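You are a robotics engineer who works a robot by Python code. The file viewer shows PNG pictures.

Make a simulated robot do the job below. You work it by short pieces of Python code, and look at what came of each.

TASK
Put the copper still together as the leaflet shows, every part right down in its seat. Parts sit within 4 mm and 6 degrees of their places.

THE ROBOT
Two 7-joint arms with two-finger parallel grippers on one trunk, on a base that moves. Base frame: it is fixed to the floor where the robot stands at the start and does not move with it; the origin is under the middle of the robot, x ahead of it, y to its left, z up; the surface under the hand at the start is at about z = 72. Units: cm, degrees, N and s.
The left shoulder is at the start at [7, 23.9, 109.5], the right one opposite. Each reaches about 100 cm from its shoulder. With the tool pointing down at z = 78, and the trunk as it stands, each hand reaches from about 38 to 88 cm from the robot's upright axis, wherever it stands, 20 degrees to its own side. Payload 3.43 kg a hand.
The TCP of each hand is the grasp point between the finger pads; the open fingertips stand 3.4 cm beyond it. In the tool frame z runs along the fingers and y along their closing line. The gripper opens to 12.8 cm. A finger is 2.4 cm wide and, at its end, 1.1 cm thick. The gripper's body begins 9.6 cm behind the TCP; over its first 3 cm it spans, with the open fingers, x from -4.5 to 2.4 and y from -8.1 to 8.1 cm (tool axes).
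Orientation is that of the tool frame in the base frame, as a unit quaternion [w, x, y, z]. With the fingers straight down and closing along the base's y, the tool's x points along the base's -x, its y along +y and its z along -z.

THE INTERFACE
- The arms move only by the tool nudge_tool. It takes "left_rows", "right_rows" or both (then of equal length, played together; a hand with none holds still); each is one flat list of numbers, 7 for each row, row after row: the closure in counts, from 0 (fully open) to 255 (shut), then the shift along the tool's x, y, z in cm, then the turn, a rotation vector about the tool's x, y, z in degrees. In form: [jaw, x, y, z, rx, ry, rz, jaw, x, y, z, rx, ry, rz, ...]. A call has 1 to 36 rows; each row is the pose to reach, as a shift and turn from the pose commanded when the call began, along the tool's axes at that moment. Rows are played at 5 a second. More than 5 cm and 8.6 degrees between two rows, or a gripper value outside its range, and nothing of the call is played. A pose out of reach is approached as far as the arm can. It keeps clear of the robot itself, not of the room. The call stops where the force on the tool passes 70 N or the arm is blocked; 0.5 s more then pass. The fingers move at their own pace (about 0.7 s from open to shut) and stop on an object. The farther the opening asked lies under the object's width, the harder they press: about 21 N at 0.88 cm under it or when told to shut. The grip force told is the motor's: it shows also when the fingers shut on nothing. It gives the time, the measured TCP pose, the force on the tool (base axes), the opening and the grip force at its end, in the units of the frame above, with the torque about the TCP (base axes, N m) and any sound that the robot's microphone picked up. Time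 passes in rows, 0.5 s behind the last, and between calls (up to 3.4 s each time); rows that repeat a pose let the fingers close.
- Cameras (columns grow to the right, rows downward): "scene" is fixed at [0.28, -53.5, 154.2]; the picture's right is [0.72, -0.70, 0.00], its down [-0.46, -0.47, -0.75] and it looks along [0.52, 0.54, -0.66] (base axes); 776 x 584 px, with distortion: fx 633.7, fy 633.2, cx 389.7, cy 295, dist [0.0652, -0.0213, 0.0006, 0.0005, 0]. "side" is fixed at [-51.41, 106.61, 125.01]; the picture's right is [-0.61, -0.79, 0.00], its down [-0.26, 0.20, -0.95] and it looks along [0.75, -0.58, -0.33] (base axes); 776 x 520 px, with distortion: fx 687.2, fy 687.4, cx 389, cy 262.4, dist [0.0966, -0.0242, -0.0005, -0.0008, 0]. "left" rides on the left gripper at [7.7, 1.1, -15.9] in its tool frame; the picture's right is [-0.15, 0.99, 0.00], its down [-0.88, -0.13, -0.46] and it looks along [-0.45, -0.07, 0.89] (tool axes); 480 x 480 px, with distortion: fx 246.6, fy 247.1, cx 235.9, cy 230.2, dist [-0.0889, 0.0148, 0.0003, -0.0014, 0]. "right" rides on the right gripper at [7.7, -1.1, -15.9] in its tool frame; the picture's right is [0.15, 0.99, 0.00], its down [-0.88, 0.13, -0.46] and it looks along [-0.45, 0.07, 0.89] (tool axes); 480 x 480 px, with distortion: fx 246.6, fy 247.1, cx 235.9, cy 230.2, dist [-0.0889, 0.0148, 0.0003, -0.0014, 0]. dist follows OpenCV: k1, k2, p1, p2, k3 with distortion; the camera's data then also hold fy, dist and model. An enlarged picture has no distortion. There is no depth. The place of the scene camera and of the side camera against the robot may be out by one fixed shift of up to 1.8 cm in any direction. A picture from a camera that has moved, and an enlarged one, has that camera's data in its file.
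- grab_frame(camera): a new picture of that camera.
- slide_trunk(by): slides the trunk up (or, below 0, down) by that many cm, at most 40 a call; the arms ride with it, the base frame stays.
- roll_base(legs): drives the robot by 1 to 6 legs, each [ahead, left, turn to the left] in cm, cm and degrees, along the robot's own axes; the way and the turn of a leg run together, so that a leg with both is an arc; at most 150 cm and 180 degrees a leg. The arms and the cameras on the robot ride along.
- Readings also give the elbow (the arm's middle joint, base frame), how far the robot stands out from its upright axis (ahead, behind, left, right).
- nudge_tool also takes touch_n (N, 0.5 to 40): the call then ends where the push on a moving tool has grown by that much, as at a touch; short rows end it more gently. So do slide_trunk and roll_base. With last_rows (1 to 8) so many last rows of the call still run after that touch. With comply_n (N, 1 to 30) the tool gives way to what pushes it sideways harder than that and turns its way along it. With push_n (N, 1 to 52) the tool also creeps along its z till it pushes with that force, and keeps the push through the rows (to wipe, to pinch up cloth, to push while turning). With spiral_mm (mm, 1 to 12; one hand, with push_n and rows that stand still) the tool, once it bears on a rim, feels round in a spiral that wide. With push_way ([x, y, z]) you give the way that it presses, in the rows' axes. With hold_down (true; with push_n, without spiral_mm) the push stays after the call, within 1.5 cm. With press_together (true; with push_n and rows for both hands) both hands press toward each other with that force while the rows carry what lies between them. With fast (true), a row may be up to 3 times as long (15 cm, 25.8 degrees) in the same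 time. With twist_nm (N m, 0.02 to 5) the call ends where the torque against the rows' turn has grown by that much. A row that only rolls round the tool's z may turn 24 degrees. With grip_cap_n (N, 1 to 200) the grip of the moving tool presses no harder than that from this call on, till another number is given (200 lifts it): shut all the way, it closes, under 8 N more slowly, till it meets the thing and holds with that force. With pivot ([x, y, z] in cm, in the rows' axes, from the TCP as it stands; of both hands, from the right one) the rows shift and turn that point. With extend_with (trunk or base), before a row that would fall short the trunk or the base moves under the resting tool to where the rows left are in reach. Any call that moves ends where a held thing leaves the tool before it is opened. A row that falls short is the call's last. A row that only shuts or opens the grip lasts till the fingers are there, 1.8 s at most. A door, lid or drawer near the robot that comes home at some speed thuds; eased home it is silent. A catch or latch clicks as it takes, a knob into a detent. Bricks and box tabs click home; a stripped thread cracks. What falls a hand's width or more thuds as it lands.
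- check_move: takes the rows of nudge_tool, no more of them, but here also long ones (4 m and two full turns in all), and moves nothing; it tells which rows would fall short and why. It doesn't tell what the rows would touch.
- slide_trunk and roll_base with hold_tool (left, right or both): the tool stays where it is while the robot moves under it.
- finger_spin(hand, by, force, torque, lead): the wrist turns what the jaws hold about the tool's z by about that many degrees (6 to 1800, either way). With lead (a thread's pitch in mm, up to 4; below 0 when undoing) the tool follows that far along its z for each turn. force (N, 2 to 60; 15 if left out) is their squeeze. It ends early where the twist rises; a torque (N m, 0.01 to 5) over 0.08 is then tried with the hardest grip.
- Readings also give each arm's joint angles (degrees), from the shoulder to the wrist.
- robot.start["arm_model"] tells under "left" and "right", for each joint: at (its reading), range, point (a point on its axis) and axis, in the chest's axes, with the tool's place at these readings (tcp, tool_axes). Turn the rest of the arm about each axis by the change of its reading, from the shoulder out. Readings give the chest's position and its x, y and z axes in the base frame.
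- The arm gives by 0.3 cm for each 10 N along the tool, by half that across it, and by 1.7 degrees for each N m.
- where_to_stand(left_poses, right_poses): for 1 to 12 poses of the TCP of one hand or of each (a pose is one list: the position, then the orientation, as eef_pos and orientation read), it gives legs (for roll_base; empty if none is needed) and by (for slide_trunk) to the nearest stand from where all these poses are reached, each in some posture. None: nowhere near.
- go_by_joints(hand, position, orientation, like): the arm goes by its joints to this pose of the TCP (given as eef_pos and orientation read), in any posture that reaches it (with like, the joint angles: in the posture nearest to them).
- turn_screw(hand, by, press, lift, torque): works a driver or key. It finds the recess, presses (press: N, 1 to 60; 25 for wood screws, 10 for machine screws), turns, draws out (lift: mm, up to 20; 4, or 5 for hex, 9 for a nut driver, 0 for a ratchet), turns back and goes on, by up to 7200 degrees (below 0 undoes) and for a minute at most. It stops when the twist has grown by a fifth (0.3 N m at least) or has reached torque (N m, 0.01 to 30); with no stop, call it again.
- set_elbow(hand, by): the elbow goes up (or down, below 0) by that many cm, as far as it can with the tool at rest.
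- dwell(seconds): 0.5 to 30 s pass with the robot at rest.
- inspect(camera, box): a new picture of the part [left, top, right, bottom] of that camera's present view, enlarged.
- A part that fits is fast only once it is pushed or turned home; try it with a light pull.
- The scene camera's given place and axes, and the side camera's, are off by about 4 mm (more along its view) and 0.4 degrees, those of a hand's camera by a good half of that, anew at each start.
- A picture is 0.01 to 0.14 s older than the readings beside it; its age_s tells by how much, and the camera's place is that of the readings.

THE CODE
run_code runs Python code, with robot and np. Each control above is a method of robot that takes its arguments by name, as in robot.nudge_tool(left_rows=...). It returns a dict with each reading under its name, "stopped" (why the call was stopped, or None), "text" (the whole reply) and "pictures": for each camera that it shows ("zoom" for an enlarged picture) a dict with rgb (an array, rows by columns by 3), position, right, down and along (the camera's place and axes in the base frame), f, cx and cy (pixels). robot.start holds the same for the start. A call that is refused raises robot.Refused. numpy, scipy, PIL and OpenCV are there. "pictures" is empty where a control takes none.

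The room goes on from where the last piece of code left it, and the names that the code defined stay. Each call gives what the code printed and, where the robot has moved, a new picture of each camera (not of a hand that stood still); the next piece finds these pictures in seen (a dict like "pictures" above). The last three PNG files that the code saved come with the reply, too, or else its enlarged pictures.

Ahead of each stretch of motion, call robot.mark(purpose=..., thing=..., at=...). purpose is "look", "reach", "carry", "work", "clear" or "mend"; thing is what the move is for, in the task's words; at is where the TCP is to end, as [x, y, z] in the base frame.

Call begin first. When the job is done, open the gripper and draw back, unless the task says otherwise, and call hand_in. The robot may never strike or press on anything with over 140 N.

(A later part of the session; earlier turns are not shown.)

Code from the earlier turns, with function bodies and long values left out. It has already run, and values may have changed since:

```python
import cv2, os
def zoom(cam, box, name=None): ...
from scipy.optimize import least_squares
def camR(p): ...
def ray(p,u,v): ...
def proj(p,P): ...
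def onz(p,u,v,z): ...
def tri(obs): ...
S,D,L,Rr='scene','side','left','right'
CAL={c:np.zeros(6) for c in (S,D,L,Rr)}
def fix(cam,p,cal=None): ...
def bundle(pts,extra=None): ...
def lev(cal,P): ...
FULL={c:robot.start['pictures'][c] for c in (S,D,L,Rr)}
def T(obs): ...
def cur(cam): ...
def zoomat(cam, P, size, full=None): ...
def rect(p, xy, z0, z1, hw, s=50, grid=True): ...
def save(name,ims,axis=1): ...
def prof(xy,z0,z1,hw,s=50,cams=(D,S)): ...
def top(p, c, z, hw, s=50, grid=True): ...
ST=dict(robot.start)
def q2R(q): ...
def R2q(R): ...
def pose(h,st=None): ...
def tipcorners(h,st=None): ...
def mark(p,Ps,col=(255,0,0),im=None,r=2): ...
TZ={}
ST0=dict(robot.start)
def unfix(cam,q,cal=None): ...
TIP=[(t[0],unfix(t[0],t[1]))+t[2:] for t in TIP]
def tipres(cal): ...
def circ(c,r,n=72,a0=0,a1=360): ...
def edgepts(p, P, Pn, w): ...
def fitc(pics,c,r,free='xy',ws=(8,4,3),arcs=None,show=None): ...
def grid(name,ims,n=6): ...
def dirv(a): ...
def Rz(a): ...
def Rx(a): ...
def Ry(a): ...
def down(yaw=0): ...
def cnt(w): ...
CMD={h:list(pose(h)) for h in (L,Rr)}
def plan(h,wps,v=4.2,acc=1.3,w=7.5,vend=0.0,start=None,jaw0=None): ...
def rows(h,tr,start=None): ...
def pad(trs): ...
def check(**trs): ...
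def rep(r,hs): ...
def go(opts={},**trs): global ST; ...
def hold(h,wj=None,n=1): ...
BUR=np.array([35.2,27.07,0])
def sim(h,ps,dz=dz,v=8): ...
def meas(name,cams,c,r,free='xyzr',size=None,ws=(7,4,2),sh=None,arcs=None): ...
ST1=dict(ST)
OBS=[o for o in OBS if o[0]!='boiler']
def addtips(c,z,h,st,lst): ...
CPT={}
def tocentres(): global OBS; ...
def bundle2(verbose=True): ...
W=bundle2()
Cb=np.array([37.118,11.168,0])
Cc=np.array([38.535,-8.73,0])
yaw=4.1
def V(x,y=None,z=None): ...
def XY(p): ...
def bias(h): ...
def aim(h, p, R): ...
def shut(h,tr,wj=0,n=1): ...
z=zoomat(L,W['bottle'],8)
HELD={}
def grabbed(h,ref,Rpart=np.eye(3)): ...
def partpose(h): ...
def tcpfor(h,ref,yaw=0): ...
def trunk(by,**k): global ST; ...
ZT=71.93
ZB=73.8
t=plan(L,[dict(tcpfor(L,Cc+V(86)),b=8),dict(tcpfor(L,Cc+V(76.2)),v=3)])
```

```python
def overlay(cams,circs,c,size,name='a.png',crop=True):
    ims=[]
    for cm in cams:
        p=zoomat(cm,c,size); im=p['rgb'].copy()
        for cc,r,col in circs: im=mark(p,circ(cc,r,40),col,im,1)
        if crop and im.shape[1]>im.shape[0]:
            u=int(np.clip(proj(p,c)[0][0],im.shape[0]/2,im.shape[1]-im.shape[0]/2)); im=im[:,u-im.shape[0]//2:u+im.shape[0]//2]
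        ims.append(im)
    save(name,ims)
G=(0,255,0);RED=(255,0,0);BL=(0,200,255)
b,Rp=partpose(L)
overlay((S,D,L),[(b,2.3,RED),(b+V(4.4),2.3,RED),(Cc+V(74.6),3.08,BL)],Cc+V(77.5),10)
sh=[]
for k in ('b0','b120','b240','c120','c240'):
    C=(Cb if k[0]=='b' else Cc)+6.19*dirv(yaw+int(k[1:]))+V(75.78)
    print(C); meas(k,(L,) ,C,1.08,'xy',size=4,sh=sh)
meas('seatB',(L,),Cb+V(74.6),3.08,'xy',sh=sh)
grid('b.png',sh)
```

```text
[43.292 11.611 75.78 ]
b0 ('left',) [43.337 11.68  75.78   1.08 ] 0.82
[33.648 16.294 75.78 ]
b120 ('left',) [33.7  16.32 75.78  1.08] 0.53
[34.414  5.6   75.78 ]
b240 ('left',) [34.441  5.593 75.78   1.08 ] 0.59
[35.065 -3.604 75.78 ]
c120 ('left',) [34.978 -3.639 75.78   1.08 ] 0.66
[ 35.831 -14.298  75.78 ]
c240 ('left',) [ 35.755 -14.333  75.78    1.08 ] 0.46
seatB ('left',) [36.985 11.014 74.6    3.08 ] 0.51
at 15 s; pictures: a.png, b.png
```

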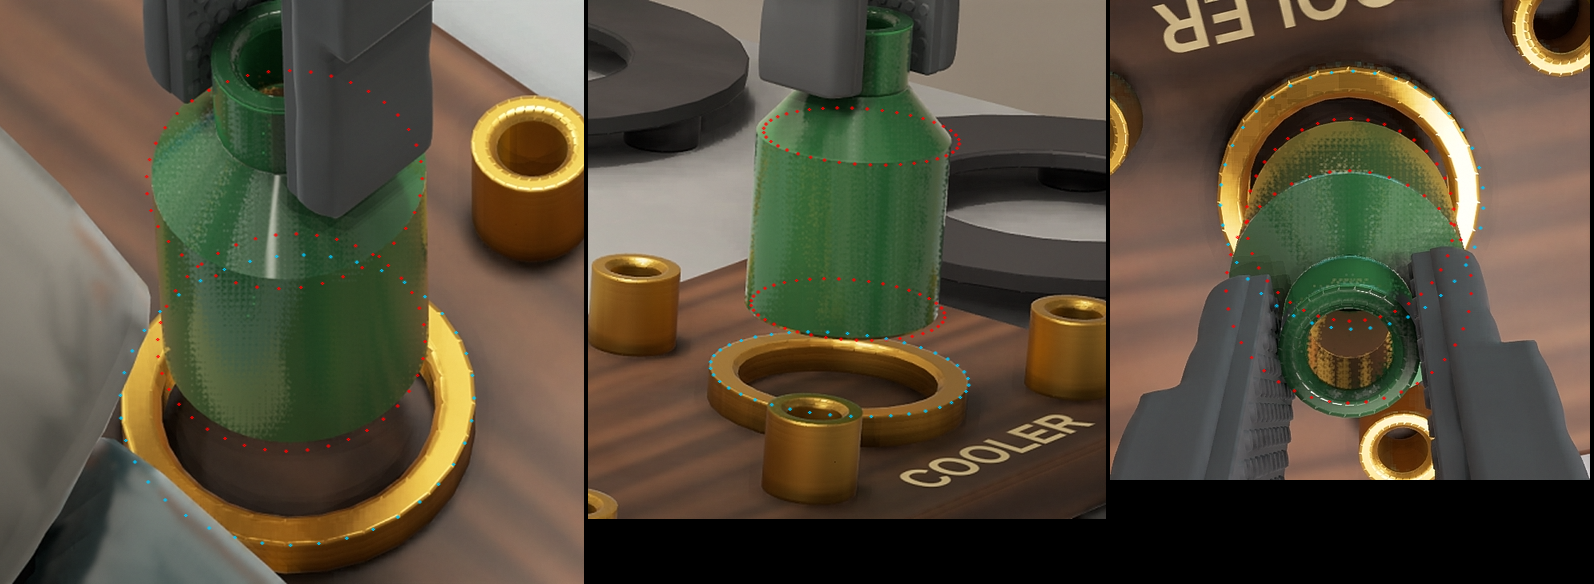

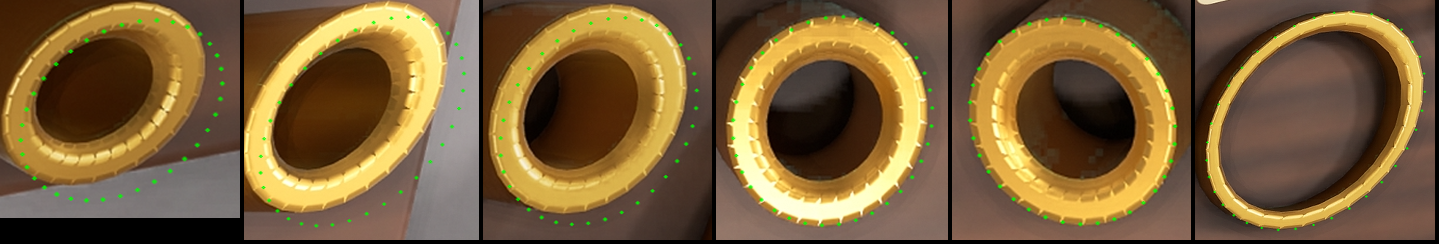

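```python
OBS=[]
sh=[]
for k in ('b0','b120','b240','c120','c240'):
    C=(Cb if k[0]=='b' else Cc)+6.19*dirv(yaw+int(k[1:]))+V(75.78)
    x=meas(k,(L,) ,C+[-0.12,-0.12,0],1.08,'xy',size=5,sh=sh,ws=(14,8,4)); print('   ',x[:2]-C[:2])
grid('b.png',sh)
def lower(h,dz,dxy=(0,0),slow=0.6,touch=6,vs=0.17,vf=0.5,R=None):
    p=CMD[h][0]; R=CMD[h][1] if R is None else R; d=V(dxy[0],dxy[1],0); w=[]
    if dz>slow+0.3:
        if np.hypot(*dxy)>0.02: w.append(dict(p=p+d-V(min(0.5,(dz-slow)/2)),R=R,v=vf,b=0.3))
        w.append(dict(p=p+d-V(dz-slow),R=R,v=vf,b=0.01))
    w.append(dict(p=p+d-V(dz),R=R,v=vs))
    r=go(dict(touch_n=touch),**{h:plan(h,w,acc=0.4,vend=vs*0.7)})
    if h in HELD: print('part at',partpose(h)[0])
    return r
r=lower(L,2.7); print(r['text'])
```

```text
b0 ('left',) [43.101 11.444 75.78   1.08 ] 0.25
    [-0.191 -0.166]
b120 ('left',) [33.513 16.074 75.78   1.08 ] 0.3
    [-0.135 -0.22 ]
b240 ('left',) [34.293  5.459 75.78   1.08 ] 0.27
    [-0.121 -0.141]
c120 ('left',) [34.966 -3.693 75.78   1.08 ] 0.26
    [-0.098 -0.089]
c240 ('left',) [ 35.748 -14.33   75.78    1.08 ] 0.54
    [-0.083 -0.032]
left p [38.72 -8.8  83.16] err [-0.003 -0.056  0.24 ] rot [ 0.23 -0.23 -0.  ] F [-0.5, 0.0, 3.9] M [0.12, 0.01, 0.03] w 2.32 g 21.1 
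   q [78.5, 1.9, -109.9, 111.6, 71.6, -75.8, 114.0] elb [49.23, 22.21, 115.93]
t 16.6 chest [0.47, -0.24, 125.75] stopped: None {}
part at [38.57  -8.748 73.739]
time: 16.6
left_eef_pos: [38.72, -8.8, 83.16]
left_orientation: [-0.003, 0.0, 1.0, 0.001]
left_contact_force: [-0.5, 0.0, 3.9]
left_moment: [0.12, 0.01, 0.03]
left_gripper_width: 2.32
left_finger_force: 21.1
left_joint angles: [78.5, 1.9, -109.9, 111.6, 71.6, -75.8, 114.0]
left_elbow: [49.23, 22.21, 115.93]
right_eef_pos: [51.99, -25.94, 109.53]
right_orientation: [0.0, -0.001, 0.707, 0.708]
right_contact_force: [0.6, 0.3, 0.1]
right_moment: [0.0, -0.03, 0.0]
right_gripper_width: 7.48
right_finger_force: 0.1
right_joint angles: [21.5, 52.8, -14.9, 101.8, -38.0, 71.7, -163.4]
right_elbow: [19.47, -57.81, 102.16]
left joints allow a turn about the tool's z of: [290.0, -80.0]
trunk travel left (down, up): [-74.0, 20.0]
robot x, y, heading: [-0.05, 0.04, 0.1]
stands out: [57.0, 29.9, 30.7, 66.2]
chest position: [0.47, -0.24, 125.75]
chest axes: [[1.0, 0.0, -0.0033], [0.0, 1.0, 0.0019], [0.0033, -0.0019, 1.0]]
at 17 s; pictures: scene, left, side, b.png
```

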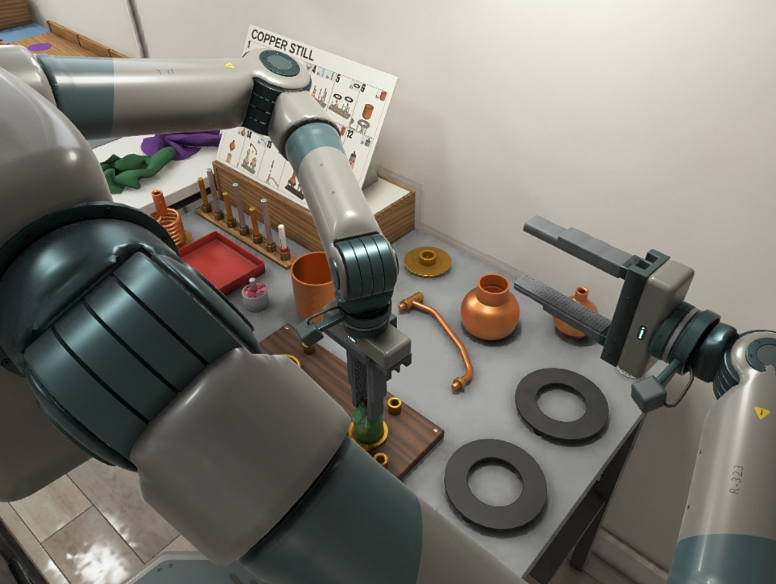

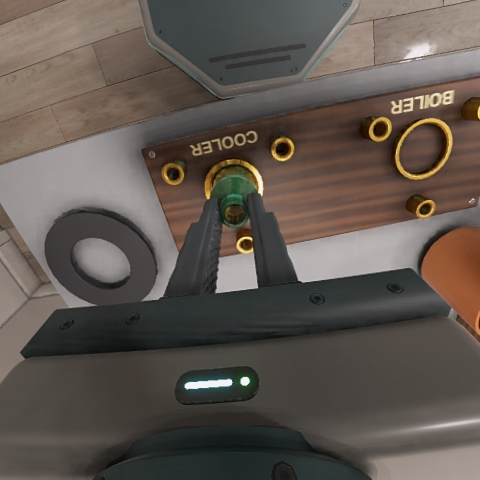

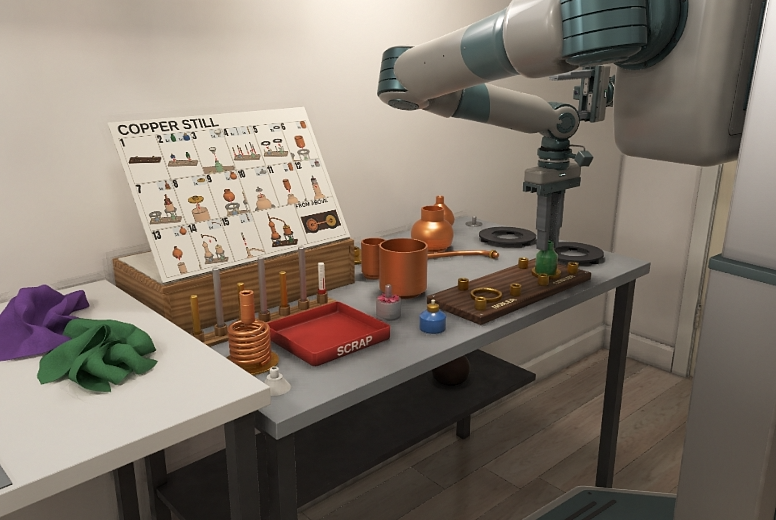

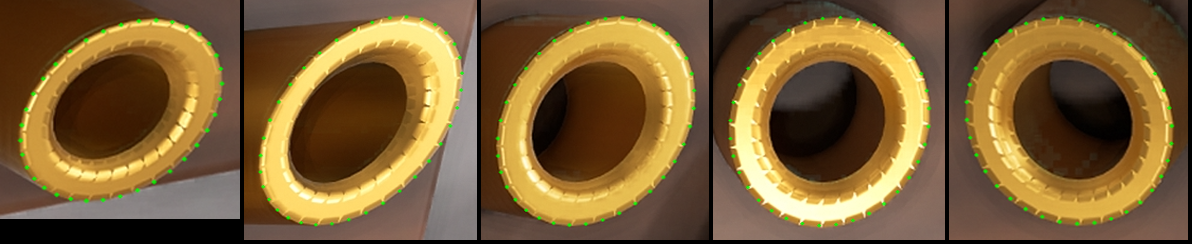

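```python
def sock(k): return (Cb if k[0]=='b' else Cc)+6.19*dirv(yaw+int(k[1:]))+V(75.76)
sh=[]
for k in ('b0','b240','c120','c240'):
    C=sock(k); x=meas(k,(L,) ,C+[-0.06,-0.06,0],1.08,'xy',size=5,sh=sh,ws=(16,8,4)); print('   ',x[:2]-C[:2])
for k in ('c240','c0'): meas(k,(S,D),sock(k),1.08,'xy',size=5,sh=sh,ws=(5,3,2))
meas('c120',(D,),sock('c120'),1.08,'xy',size=5,sh=sh,ws=(5,3,2))
x=meas('ringN',(L,),W['ringN'],7.34,'xy',size=18,sh=sh); print(x[:3]-W['ringN'])
grid('b.png',sh); tocentres()
def bundle2(verbose=True):
    names=[k for k in CPT if len({tuple(np.round(o[1]['position'])) for o in CPT[k]})>1]; cams=[S,D,L,Rr]
    key=lambda o:(o[0],)+tuple(np.round(o[1]['position'],2))
    keys=sorted({key(o) for k in names for o in CPT[k] if o[0] in (L,Rr)}); nk=len(keys)
    P0=np.array([tri([(fix(o[0],o[1]),o[2],o[3]) for o in CPT[k]])[0] for k in names])
    def res(x):
        cal={c:x[6*i:6*i+6] for i,c in enumerate(cams)}; N=dict(zip(keys,x[24:24+6*nk].reshape(-1,6))); P=dict(zip(names,x[24+6*nk:].reshape(-1,3))); r=[]
        for k in names:
            for o in CPT[k]:
                c,z,u,v,sc=o; cc={c:cal[c]+N[key(o)]} if c in (L,Rr) else cal
                r+=list((proj(fix(c,z,cc),P[k])[0]-[u,v])/sc/0.02)
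        for c in cams: r+=list(cal[c]/([1.0]*3+[0.3]*3 if c in(S,D) else [0.17]*6))
        for n in N.values(): r+=list(n/([0.05]*3+[0.07]*3))
        z=np.array([P[k][2] for k in names if k in('b0','b120','b240','c0','c120','c240')]); r+=list((z-z.mean())/0.02)
        r+=[(P['ringF'][2]-P['ringN'][2])/0.02]
        return np.array(r+tipres(cal))
    o=least_squares(res,np.r_[np.concatenate([CAL[c] for c in cams]),np.zeros(6*nk),P0.ravel()],loss='soft_l1',max_nfev=15)
    CAL.update({c:o.x[6*i:6*i+6] for i,c in enumerate(cams)})
    P=dict(zip(names,o.x[24+6*nk:].reshape(-1,3)))
    if verbose:
        print(CAL,'rms',np.sqrt(np.mean(o.fun**2))); print(o.x[24:24+6*nk].reshape(-1,6))
        for k in names: print(k,P[k],len(CPT[k]))
    return P
W=bundle2()
```

```text
b0 ('left',) [43.131 11.401 75.76   1.08 ] 0.3
    [-0.161 -0.21 ]
b240 ('left',) [34.325  5.431 75.76   1.08 ] 0.28
    [-0.089 -0.169]
c120 ('left',) [34.981 -3.718 75.76   1.08 ] 0.19
    [-0.083 -0.113]
c240 ('left',) [ 35.748 -14.334  75.76    1.08 ] 0.35
    [-0.083 -0.036]
c240 ('scene', 'side') [ 35.816 -14.27   75.76    1.08 ] 0.56
c0 ('scene', 'side') [44.738 -8.267 75.76   1.08 ] 0.34
c120 ('side',) [35.16  -3.707 75.76   1.08 ] 0.18
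ringN ('left',) [ 46.146 -27.433  73.475   7.34 ] 0.73
[-0.146  0.028  0.   ]
{'scene': array([-0.372,  0.228, -1.53 , -0.101, -0.   , -0.23 ]), 'side': array([ 1.154,  0.064,  0.146, -0.114, -0.138, -0.06 ]), 'left': array([ 0.167, -0.103, -0.206, -0.09 , -0.096, -0.115]), 'right': array([ 0.137, -0.114, -0.05 , -0.014, -0.083, -0.149])} rms 0.581263369363915
[[ 0.02   0.079 -0.026  0.013 -0.036 -0.041]
 [ 0.062  0.049 -0.073  0.055 -0.004  0.009]
 [-0.012 -0.005 -0.009 -0.018 -0.019  0.022]
 [-0.037 -0.008  0.017 -0.003  0.046 -0.019]
 [ 0.041 -0.003 -0.022  0.    -0.034 -0.021]]
tub [52.783 19.856 82.431] 3
col [64.724 18.559 80.133] 3
lid [77.818 15.359 74.496] 4
coil [43.494 59.983 84.532] 3
basket [44.788 29.999 75.548] 4
funnel [33.605 60.973 73.962] 3
ringF [ 65.537 -25.788  73.465] 3
ringN [ 46.247 -27.479  73.467] 4
sieve [ 81.489 -29.479  72.242] 2
bottle [78.602  4.58  79.313] 5
b0 [43.281 11.636 75.744] 8
b120 [33.636 16.317 75.752] 6
b240 [34.405  5.613 75.756] 6
c0 [44.703 -8.276 75.745] 6
c120 [35.054 -3.597 75.755] 4
c240 [ 35.813 -14.285  75.746] 5
seatB [37.107 11.181 74.563] 2
seatC [38.511 -8.722 74.559] 2
helmet [ 82.415 -17.022  81.73 ] 6
boiler [72.26  -5.392 82.335] 3
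at 17 s; pictures: b.png
```

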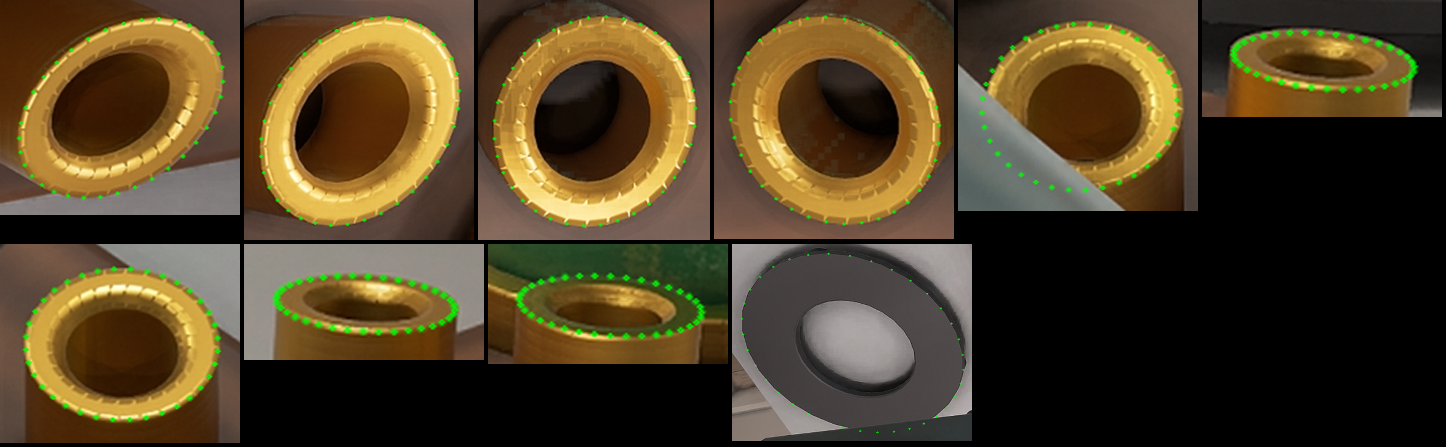

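```python
Cb=XY((W['b0']+W['b120']+W['b240'])/3); Cc=XY((W['c0']+W['c120']+W['c240'])/3); yaw=4.08; print(Cb,Cc)
ZT=71.93; ZB=73.75
def release(h,wj):
    p,R=CMD[h]; HELD.pop(h,None); return [(p.copy(),R.copy(),cnt(wj))]
def after(h,tr,wps,**k): return tr+plan(h,wps,start=(tr[-1][0],tr[-1][1]),jaw0=tr[-1][2],**k)
x=meas('burner',(D,),BUR+V(76.57),1.08,'xy'); OBS=[]
robot.mark(purpose='clear',thing='green bottle',at=list(Cc+V(89)))
t=after(L,release(L,4.5),[dict(p=XY(CMD[L][0])+V(90),b=4),dict(p=BUR+V(87),R=down(4),j=7.2,b=5),dict(p=BUR+V(82),v=3)])
if 'every row' in check(left=t)['text']:
    robot.mark(purpose='reach',thing='blue burner',at=list(BUR+V(76.6)))
    r=go(left=t)
    sh=[]; x=meas('burner',(L,D),BUR+V(76.57),1.08,'xyz',size=5,sh=sh,ws=(10,5,3)); x=meas('burner2',(L,D),BUR+V(74.55),2.47,'xyz',sh=sh,ws=(10,5,3))
    x=meas('bottleS',(S,D),Cc+V(81.15),1.19,'xyz',sh=sh); grid('a.png',sh)
```

```text
[37.107 11.189  0.   ] [38.523 -8.72   0.   ]
burner ('side',) [35.209 27.107 76.57   1.08 ] 0.48
16 rows: every row is in reach
left p [35.22 27.3  81.99] err [ 0.02  0.23 -0.01] rot [ 0.23 -0.11  0.01] F [0.0, 0.5, -0.4] M [0.0, 0.01, 0.04] w 7.24 g 0.0 
   q [80.7, 55.7, -123.3, 137.9, 53.7, -68.5, 95.0] elb [32.62, 57.74, 119.93]
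t 21.1 chest [0.37, -0.1, 125.98] stopped: None {}
burner ('left', 'side') [35.095 27.209 76.636  1.08 ] 0.44
burner2 ('left', 'side') [35.085 27.217 74.673  2.47 ] 0.48
bottleS ('scene', 'side') [38.649 -8.679 81.153  1.19 ] 0.28
at 21 s; pictures: scene, left, side, a.png
```

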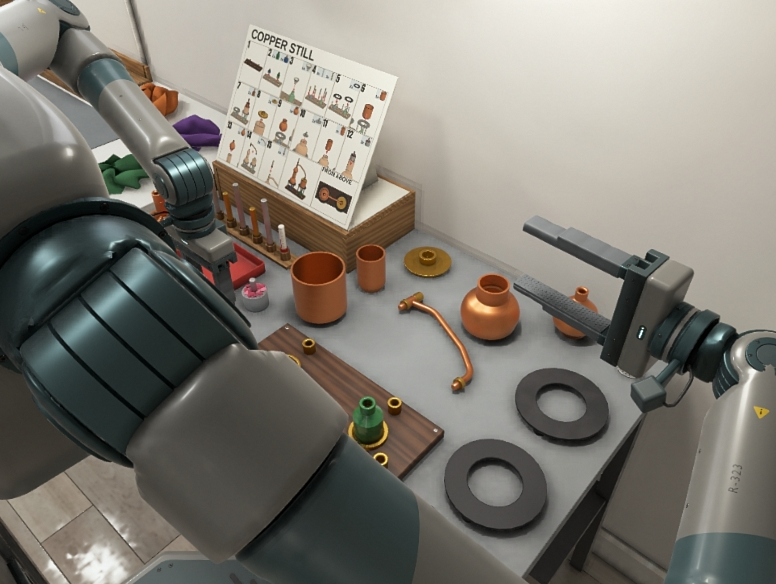

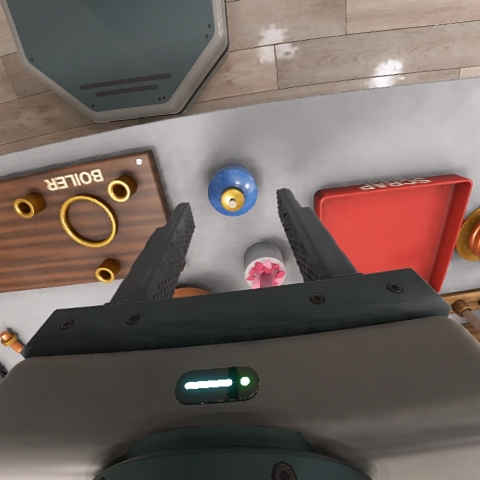

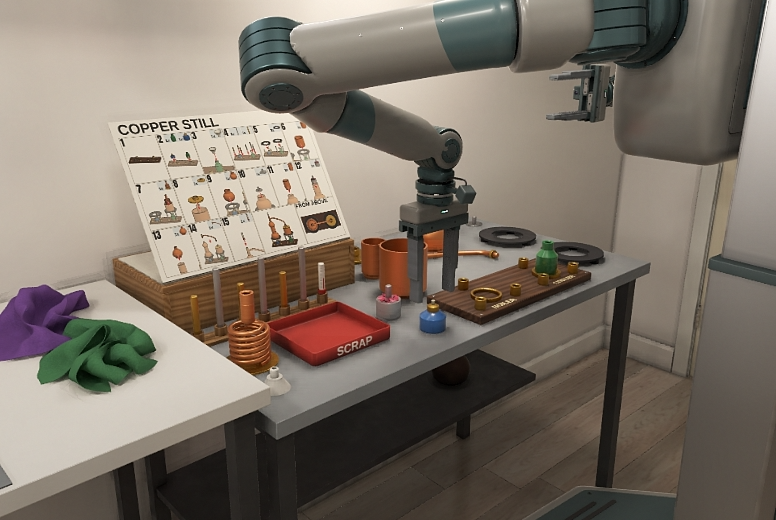

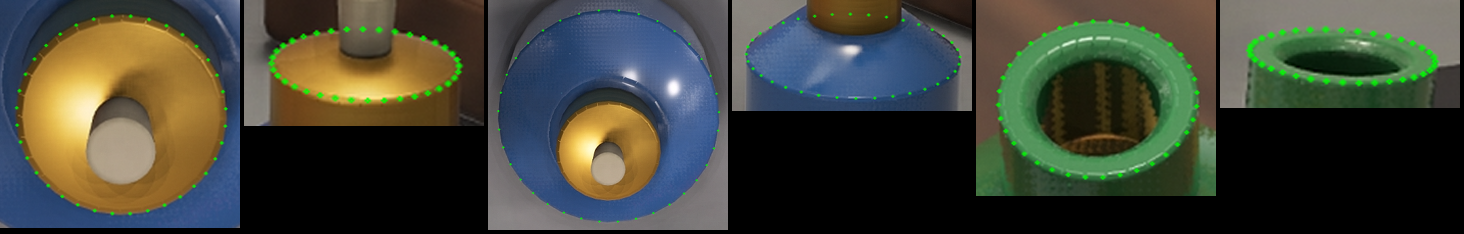

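```python
tocentres()
t=shut(L,plan(L,[dict(p=V(35.12,27.08,76.6),v=2)],acc=0.8))
r=go(left=t)
sh=[]; x=meas('tmp',(L,),V(35.1,27.2,76.57),1.08,'xy',size=5,sh=sh,ws=(14,7,3)); x2=meas('tmp',(L,),V(35.1,27.2,74.55),2.47,'xy',sh=sh,ws=(14,7,3)); meas('tmp',(D,),V(35.1,27.2,76.57),1.08,'xy',size=5,sh=sh); OBS=[]
grid('a.png',sh); grabbed(L,XY(x2)+V(ZT))
```

```text
left p [35.11 27.14 76.73] err [-0.01  0.06  0.13] rot [ 0.35 -0.1   0.01] F [0.1, 0.1, -0.1] M [0.0, -0.04, 0.01] w 4.84 g 21.0 
   q [74.4, 53.3, -124.5, 132.2, 47.8, -64.9, 95.8] elb [33.15, 56.82, 117.05]
t 23.8 chest [0.35, -0.09, 126.03] stopped: None {}
tmp ('left',) [35.116 27.358 76.57   1.08 ] 0.24
tmp ('left',) [35.115 27.35  74.55   2.47 ] 0.76
tmp ('side',) [35.252 27.219 76.57   1.08 ] 0.31
held [-0.009  0.181  4.801]
at 24 s; pictures: scene, left, side, a.png
```

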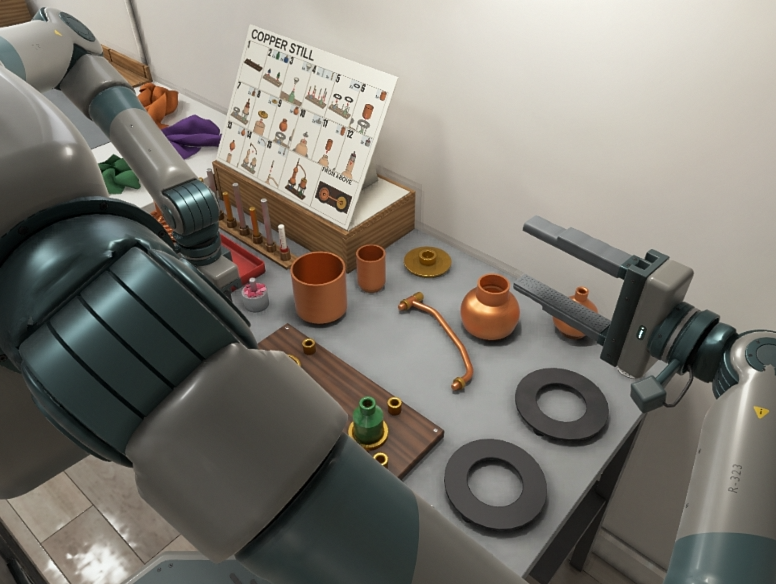

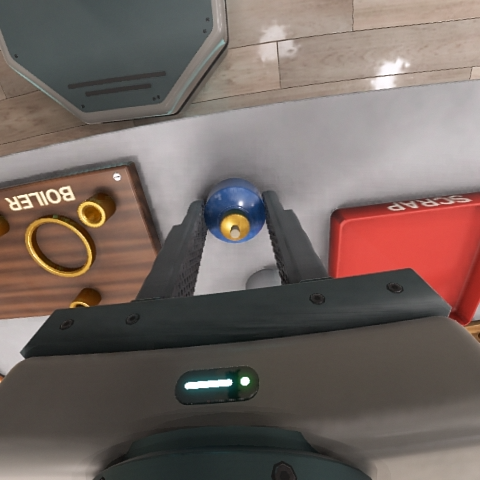

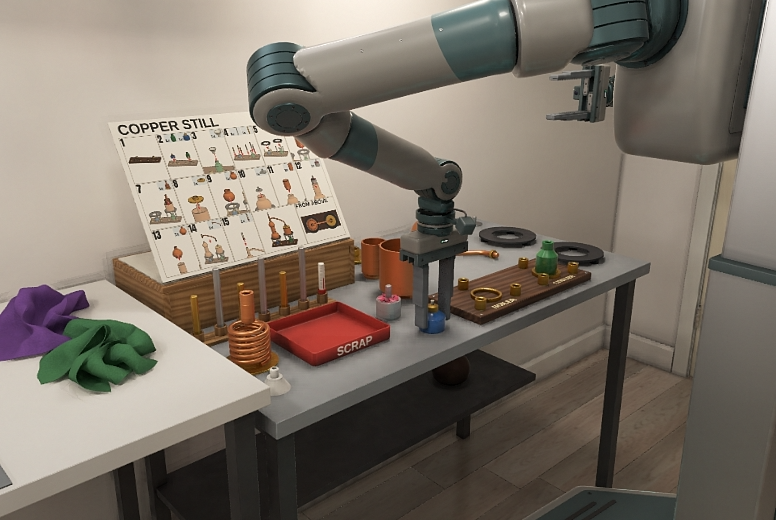

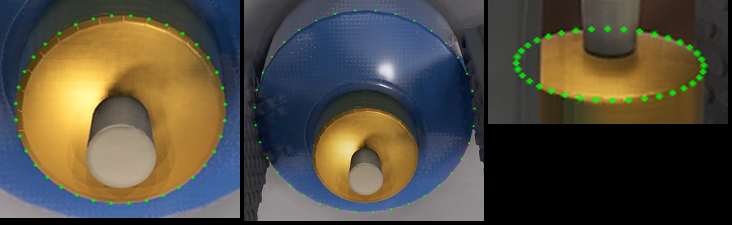

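```python
def camintool(h,st,p):
    pp,R=pose(h,st); return R.T@(p['position']-pp), (R.T@camR(p).T).T
print(camintool(L,ST0,FULL[L])); print(camintool(L,ST,cur(L))); print(camintool(L,ST,seen[L]))
C=tipcorners(L); Ps=[v for k,v in C.items() if k[2]==0]
z=zoomat(L,np.mean(Ps,0),8); z2=zoomat(D,np.mean(Ps,0),10)
save('a.png',[cv2.resize(mark(z,Ps),None,fx=1.5,fy=1.5),mark(z2,Ps)])
```

```text
(array([  7.642,   1.028, -15.837]), array([[-0.147,  0.989, -0.001],
       [-0.88 , -0.131, -0.457],
       [-0.452, -0.067,  0.889]]))
(array([  7.653,   1.254, -15.73 ]), array([[-0.148,  0.989,  0.001],
       [-0.881, -0.131, -0.455],
       [-0.45 , -0.068,  0.891]]))
(array([  7.653,   1.254, -15.73 ]), array([[-0.148,  0.989,  0.001],
       [-0.881, -0.131, -0.455],
       [-0.45 , -0.068,  0.891]]))
at 24 s; pictures: a.png
```

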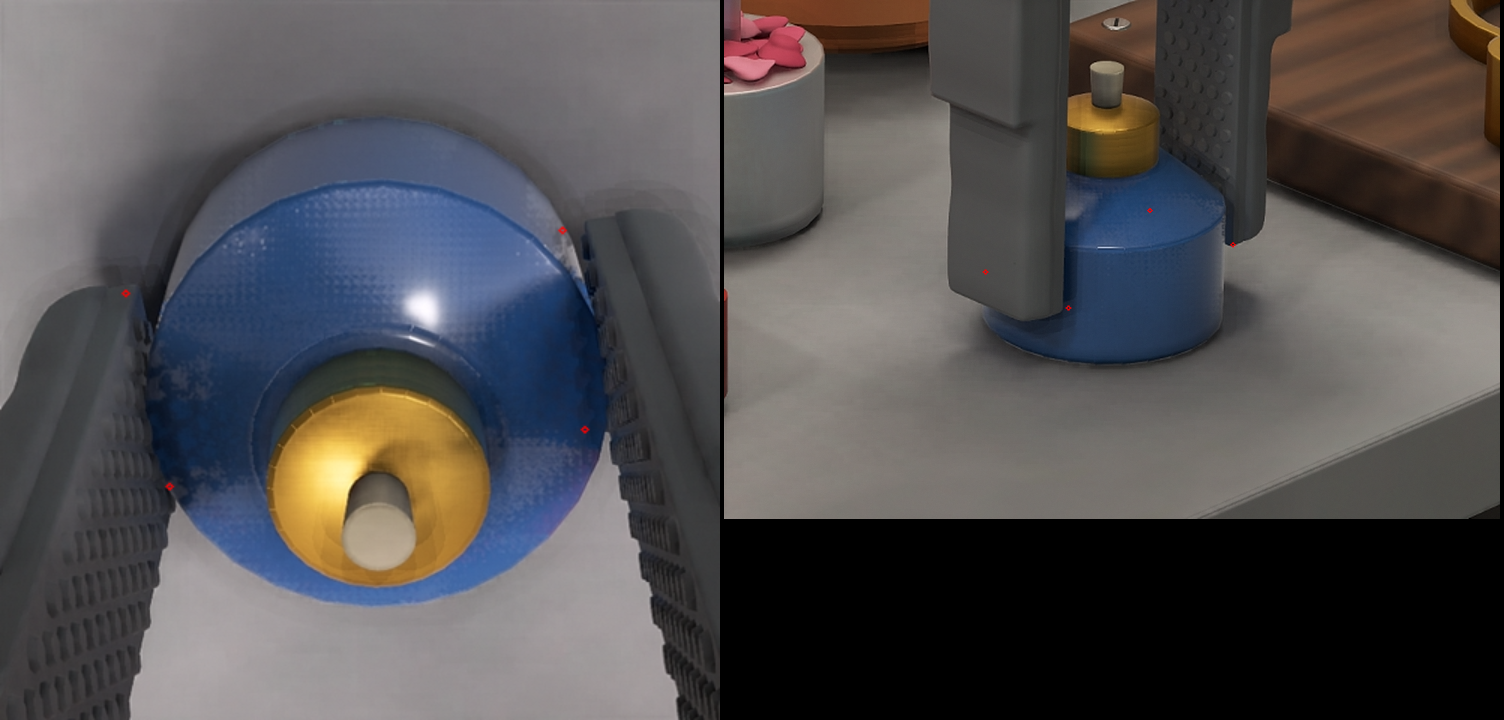

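```python
PAIR={L:[],Rr:[]}
PAIR[L].append(camintool(L,ST0,FULL[L])); PAIR[Rr].append(camintool(Rr,ST0,FULL[Rr]))
PAIR[L].append(camintool(L,ST,cur(L))); PAIR[Rr].append(camintool(Rr,ST,cur(Rr)))
cL1=[o[1] for o in CPT['bottle'] if o[0]==L][0]; PAIR[L].append(camintool(L,ST1,cL1))
for h in PAIR:
    for a,b in PAIR[h]: print(h,a,np.round(b.ravel(),4))
def mount(h):
    s=1 if h==L else -1; al=np.array([-0.4510,-0.0673*s,0.8900]); al/=np.linalg.norm(al)
    ri=np.cross([0,0,1],al); ri*=np.sign(ri[1])/np.linalg.norm(ri); return np.array([7.67,1.14*s,-15.86]),np.array([ri,np.cross(al,ri),al])
print(mount(L),mount(Rr))
def posecam(h,p):
    m,Rm=mount(h); R=camR(p).T@Rm; return p['position']-R@m,R
rawpose=pose
def pose(h,st=None):
    st=st or ST; k='_cp'+h
    if k not in st:
        if st is not ST: return rawpose(h,st)
        c=cur(h); st[k]=posecam(h,c); PAIR[h].append((rawpose(h,st)[1].T@(c['position']-rawpose(h,st)[0]),(rawpose(h,st)[1].T@camR(c).T).T))
    return st[k][0].copy(),st[k][1].copy()
ST0['_cpleft']=posecam(L,FULL[L]); ST0['_cpright']=posecam(Rr,FULL[Rr]); ST1['_cpleft']=posecam(L,cL1)
print(pose(L),rawpose(L))
ST2=dict(ST)
addtips(L,z,L,ST2,[(-1,1,136/1.5,287/1.5),(1,1,588/1.5,222/1.5)])
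addtips(D,z2,L,ST2,[(1,1,1063-724,312)])
W=bundle2(); print(np.round(np.array(tipres(CAL))*2.5,1))
x2=meas('tmp',(L,),V(35.1,27.3,76.57),1.08,'xy',size=5,ws=(14,7,3)); OBS=[]; grabbed(L,XY(x2)+V(ZT))
```

```text
left [  7.642   1.028 -15.837] [-0.147  0.989 -0.001 -0.88  -0.131 -0.457 -0.452 -0.067  0.889]
left [  7.653   1.254 -15.73 ] [-0.148  0.989  0.001 -0.881 -0.131 -0.455 -0.45  -0.068  0.891]
left [  7.624   1.179 -15.996] [-0.147  0.989  0.001 -0.881 -0.131 -0.455 -0.45  -0.068  0.89 ]
right [  7.712  -1.202 -15.942] [ 0.146  0.989 -0.    -0.88   0.13  -0.457 -0.452  0.067  0.89 ]
right [  7.724  -1.027 -15.931] [ 0.147  0.989  0.001 -0.88   0.131 -0.457 -0.452  0.066  0.89 ]
(array([  7.67,   1.14, -15.86]), array([[-0.148,  0.989, -0.   ],
       [-0.88 , -0.131, -0.456],
       [-0.451, -0.067,  0.89 ]])) (array([  7.67,  -1.14, -15.86]), array([[ 0.148,  0.989, -0.   ],
       [-0.88 ,  0.131, -0.456],
       [-0.451,  0.067,  0.89 ]]))
(array([35.095, 27.242, 76.589]), array([[-0.998, -0.07 ,  0.   ],
       [-0.07 ,  0.998,  0.005],
       [-0.001,  0.005, -1.   ]])) (array([35.11, 27.14, 76.73]), array([[-0.998, -0.07 ,  0.002],
       [-0.07 ,  0.998,  0.006],
       [-0.002,  0.006, -1.   ]]))
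{'scene': array([-0.45 ,  0.36 , -1.459, -0.193, -0.063, -0.179]), 'side': array([ 1.21 ,  0.125,  0.242, -0.169, -0.116, -0.101]), 'left': array([ 0.105, -0.072, -0.209, -0.019, -0.094, -0.127]), 'right': array([ 0.086, -0.134, -0.109,  0.054, -0.058, -0.163])} rms 0.6163677083238305
[[ 0.012  0.012  0.002  0.01  -0.01  -0.001]
 [ 0.057  0.077 -0.016  0.018 -0.055 -0.051]
 [ 0.106  0.052 -0.064  0.059 -0.017  0.009]
 [-0.008 -0.008  0.002 -0.02  -0.022  0.014]
 [-0.007 -0.006 -0.018 -0.003  0.028 -0.016]
 [ 0.069  0.014  0.002  0.026 -0.043 -0.013]]
tub [52.824 19.818 82.485] 3
col [64.762 18.524 80.205] 3
lid [77.843 15.313 74.615] 4
coil [43.555 59.917 84.567] 3
basket [44.848 29.952 75.597] 4
funnel [33.687 60.906 73.986] 3
ringF [ 65.575 -25.791  73.539] 3
ringN [ 46.293 -27.474  73.53 ] 4
sieve [ 81.522 -29.473  72.343] 2
bottle [78.629  4.555 79.408] 5
b0 [43.338 11.601 75.789] 8
b120 [33.7   16.276 75.786] 6
b240 [34.465  5.581 75.792] 6
c0 [44.753 -8.293 75.793] 6
c120 [35.111 -3.622 75.795] 4
c240 [ 35.866 -14.298  75.786] 5
seatB [37.17  11.144 74.602] 2
seatC [38.566 -8.74  74.603] 2
helmet [ 82.431 -17.022  81.825] 6
boiler [72.288 -5.405 82.416] 3
burner [35.163 27.158 76.658] 2
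burner2 [35.152 27.168 74.705] 2
bottleS [38.684 -8.7   81.195] 2
[ 3.1 -0.3 -0.3 -1.6  1.5  0.   1.9 -1.  -0.2 -0.8  0.7  0.   2.2 -0.1 -5.1  0.5 -4.2 -2.6  0.1 -0.5 -1.1 -0.7  0.2 -0.5 -0.6  0.9 -1.3 -0.7 -0.9
  0.3 -2.8 -2.1  0.9 -1.5 -0.9 -1.  -0.1 -1.8  0.  -2.3 -1.1 -0.8 -2.5  0.8  2.  -1.6 -6.3 -0.6 -0.3  6.4]
tmp ('left',) [35.171 27.29  76.57   1.08 ] 0.23
held [-0.076  0.018  4.659]
at 24 s; pictures: 291_zoom.png
```

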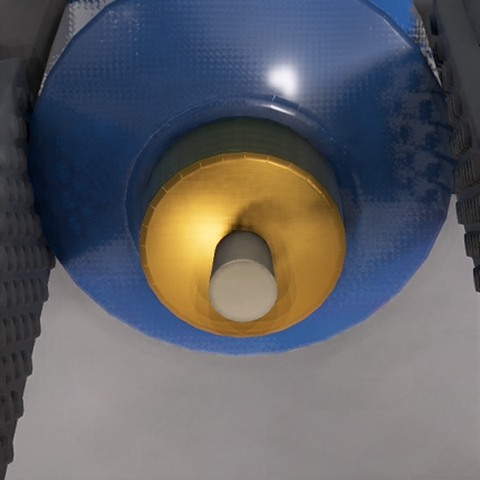

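```python
Cb=XY((W['b0']+W['b120']+W['b240'])/3); Cc=XY((W['c0']+W['c120']+W['c240'])/3); ZT=71.97; ZB=73.79; print(Cb,Cc)
HELD[L][0][2]=4.66
robot.mark(purpose='carry',thing='blue burner',at=list(tcpfor(L,Cb+V(ZB))['p']))
t=plan(L,[dict(p=CMD[L][0]+V(7),b=3),dict(tcpfor(L,Cb+V(79)),b=3),dict(tcpfor(L,Cb+V(75.6)),v=2)])
if 'every row' in check(left=t)['text']:
    r=go(left=t); b,Rp=partpose(L); print(b)
    sh=[]
    for k in ('b120','b240'):
        C=sock(k); x=meas(k,(L,),C,1.08,'xy',size=5,sh=sh,ws=(16,8,4)); print('   ',x[:2]-C[:2])
    grid('b.png',sh)
    overlay((D,L),[(b,2.48,RED),(b+V(2.6),2.48,RED),(Cb+V(74.6),3.08,BL)],Cb+V(76.5),10)
```

```text
[37.168 11.153  0.   ] [38.577 -8.738  0.   ]
11 rows: every row is in reach
left p [37.028 11.112 80.361] err [-0.064  0.007  0.101] rot [-0.02  0.06 -0.04] F [0.1, -0.5, -0.4] M [-0.02, -0.01, 0.0] w 4.84 g 21.2 
   q [75.7, 29.5, -115.6, 130.6, 58.2, -75.1, 112.3] elb [44.02, 42.6, 114.98]
t 26.5 chest [0.36, -0.1, 125.52] stopped: None {}
[37.099 11.158 75.701]
b120 ('left',) [33.567 16.223 75.76   1.08 ] 0.65
    [-0.132 -0.057]
b240 ('left',) [34.369  5.609 75.76   1.08 ] 1.31
    [-0.093  0.024]
at 27 s; pictures: scene, left, side, b.png, a.png
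```

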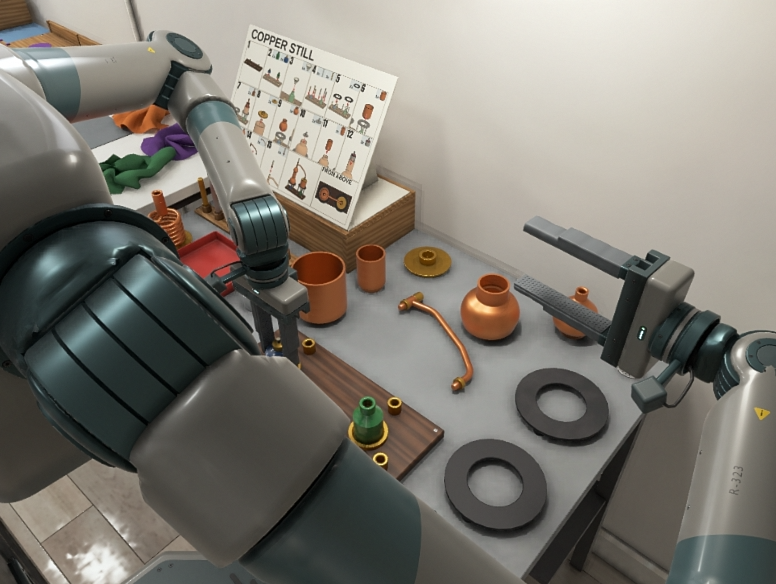

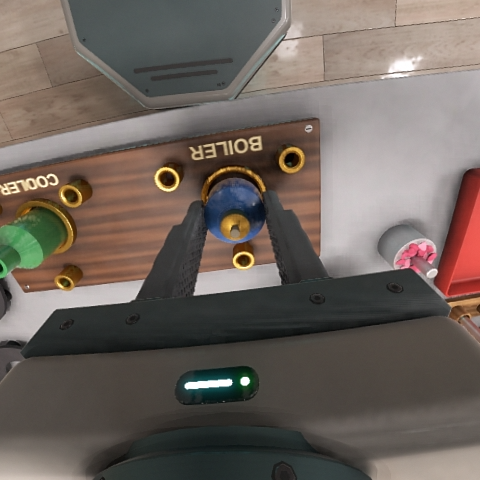

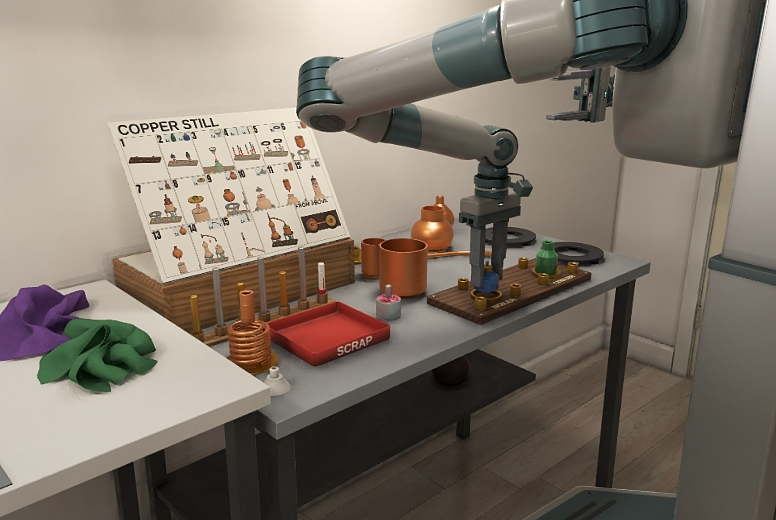

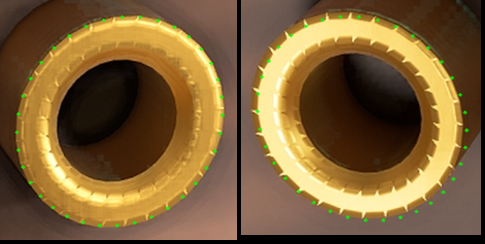

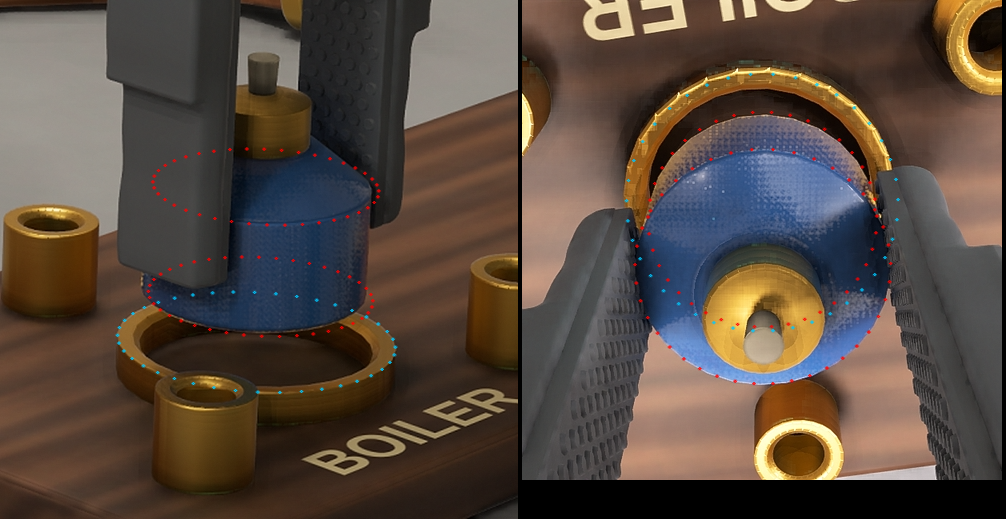

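```python
OBS=[]
r=lower(L,2.1,(-0.1,-0.05))
b,Rp=partpose(L); overlay((D,L),[(b,2.48,RED),(b+V(2.6),2.48,RED),(Cb+V(74.6),3.08,BL)],Cb+V(75.5),10)
```

```text
left p [37.036 11.008 78.53 ] err [ 0.044 -0.046  0.37 ] rot [-0.04 -0.08 -0.09] F [-1.9, 1.3, 2.9] M [0.02, -0.02, 0.03] w 4.84 g 21.1 
   q [74.2, 28.9, -117.0, 128.6, 56.1, -73.7, 112.1] elb [44.12, 42.1, 113.87]
t 28.4 chest [0.34, -0.16, 125.6] stopped: None {}
part at [37.118 11.053 73.87 ]
at 28 s; pictures: scene, left, side, a.png
```

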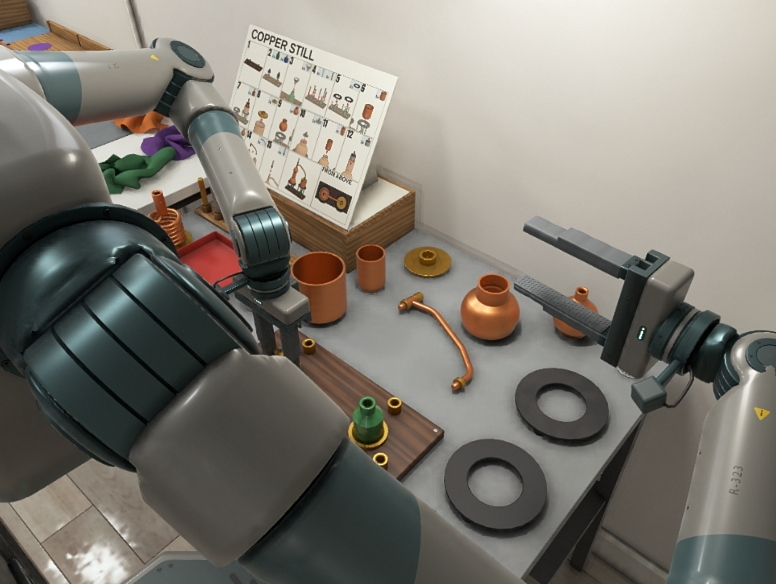

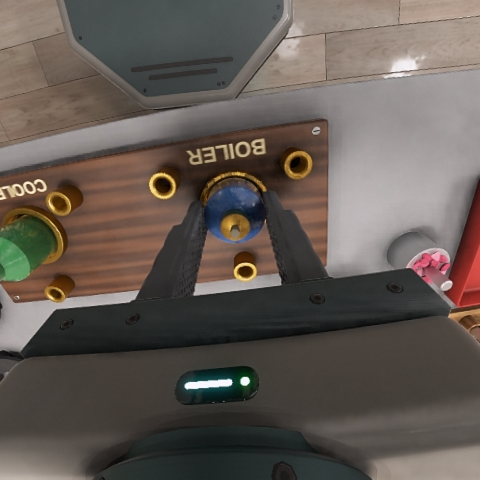

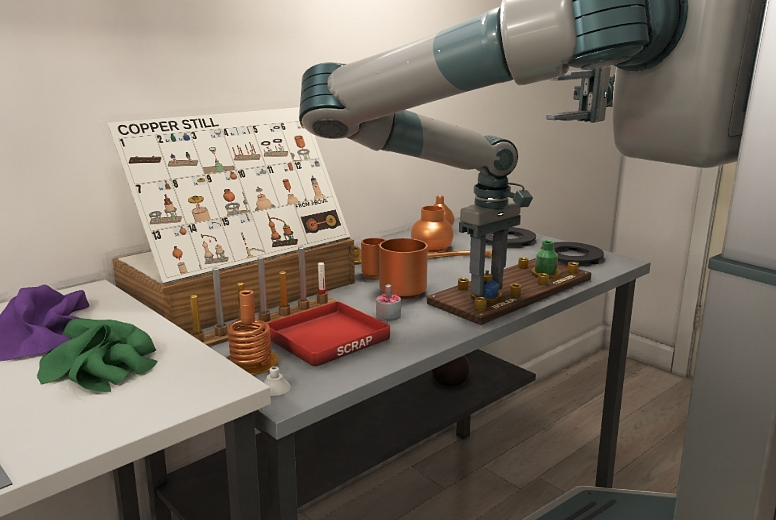

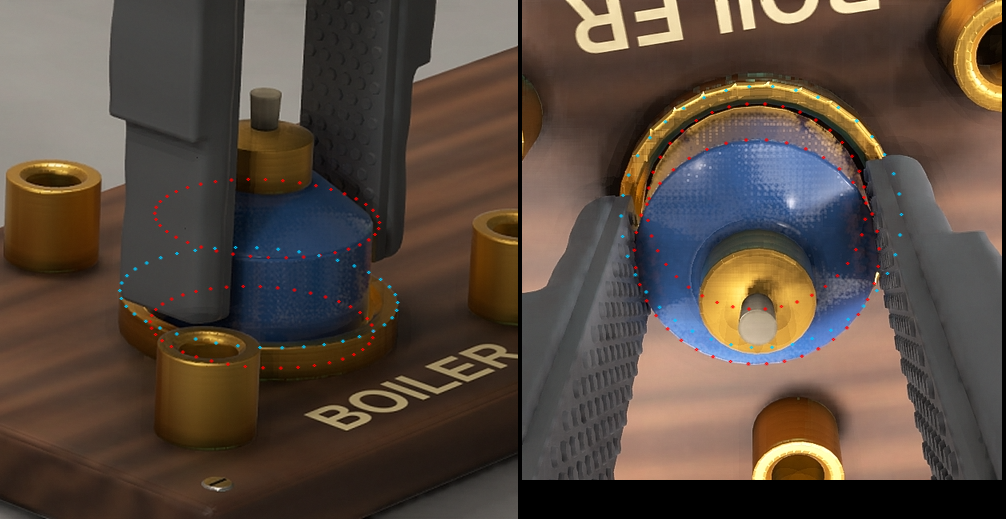

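```python
FUN=XY(W['funnel']); x=meas('tmp',(D,),W['funnel'],1.2,'xy'); OBS=[]
t=after(L,release(L,6.4),[dict(p=XY(CMD[L][0])+V(85.5),b=3),dict(p=V(35,30,85),b=10),dict(p=FUN+V(85),R=down(0),j=3.6,b=4),dict(p=FUN+V(80.5),v=2.5)])
if 'every row' in check(left=t)['text']:
    robot.mark(purpose='reach',thing='funnel',at=list(FUN+V(77.5)))
    r=go(left=t)
    sh=[]; xf=meas('tmp',(L,),W['funnel'],1.2,'xy',size=5,sh=sh,ws=(14,7,3)); xf2=meas('tmp',(L,),XY(W['funnel'])+V(ZT+0.02),2.39,'xy',size=7,sh=sh,ws=(14,7,3))
    x=meas('tmp',(D,),Cb+V(78.45),1.08,'z',sh=sh); grid('a.png',sh); OBS=[]
```

```text
tmp ('side',) [33.689 60.902 73.986  1.2  ] 0.23
20 rows: every row is in reach
left p [33.586 60.86  80.493] err [-0.101 -0.046 -0.007] rot [ 0.16 -0.04  0.2 ] F [0.0, -1.7, 0.9] M [-0.01, 0.03, 0.01] w 3.64 g 0.1 
   q [84.3, 94.4, -120.6, 109.7, 76.3, -55.8, 19.6] elb [6.66, 66.77, 123.78]
t 34.3 chest [0.25, 0.07, 125.39] stopped: None {}
tmp ('left',) [33.572 61.054 73.986  1.2  ] 1.08
tmp ('left',) [33.574 61.069 71.99   2.39 ] 0.89
tmp ('side',) [37.168 11.153 78.422  1.08 ] 0.78
at 34 s; pictures: scene, left, side, a.png
```

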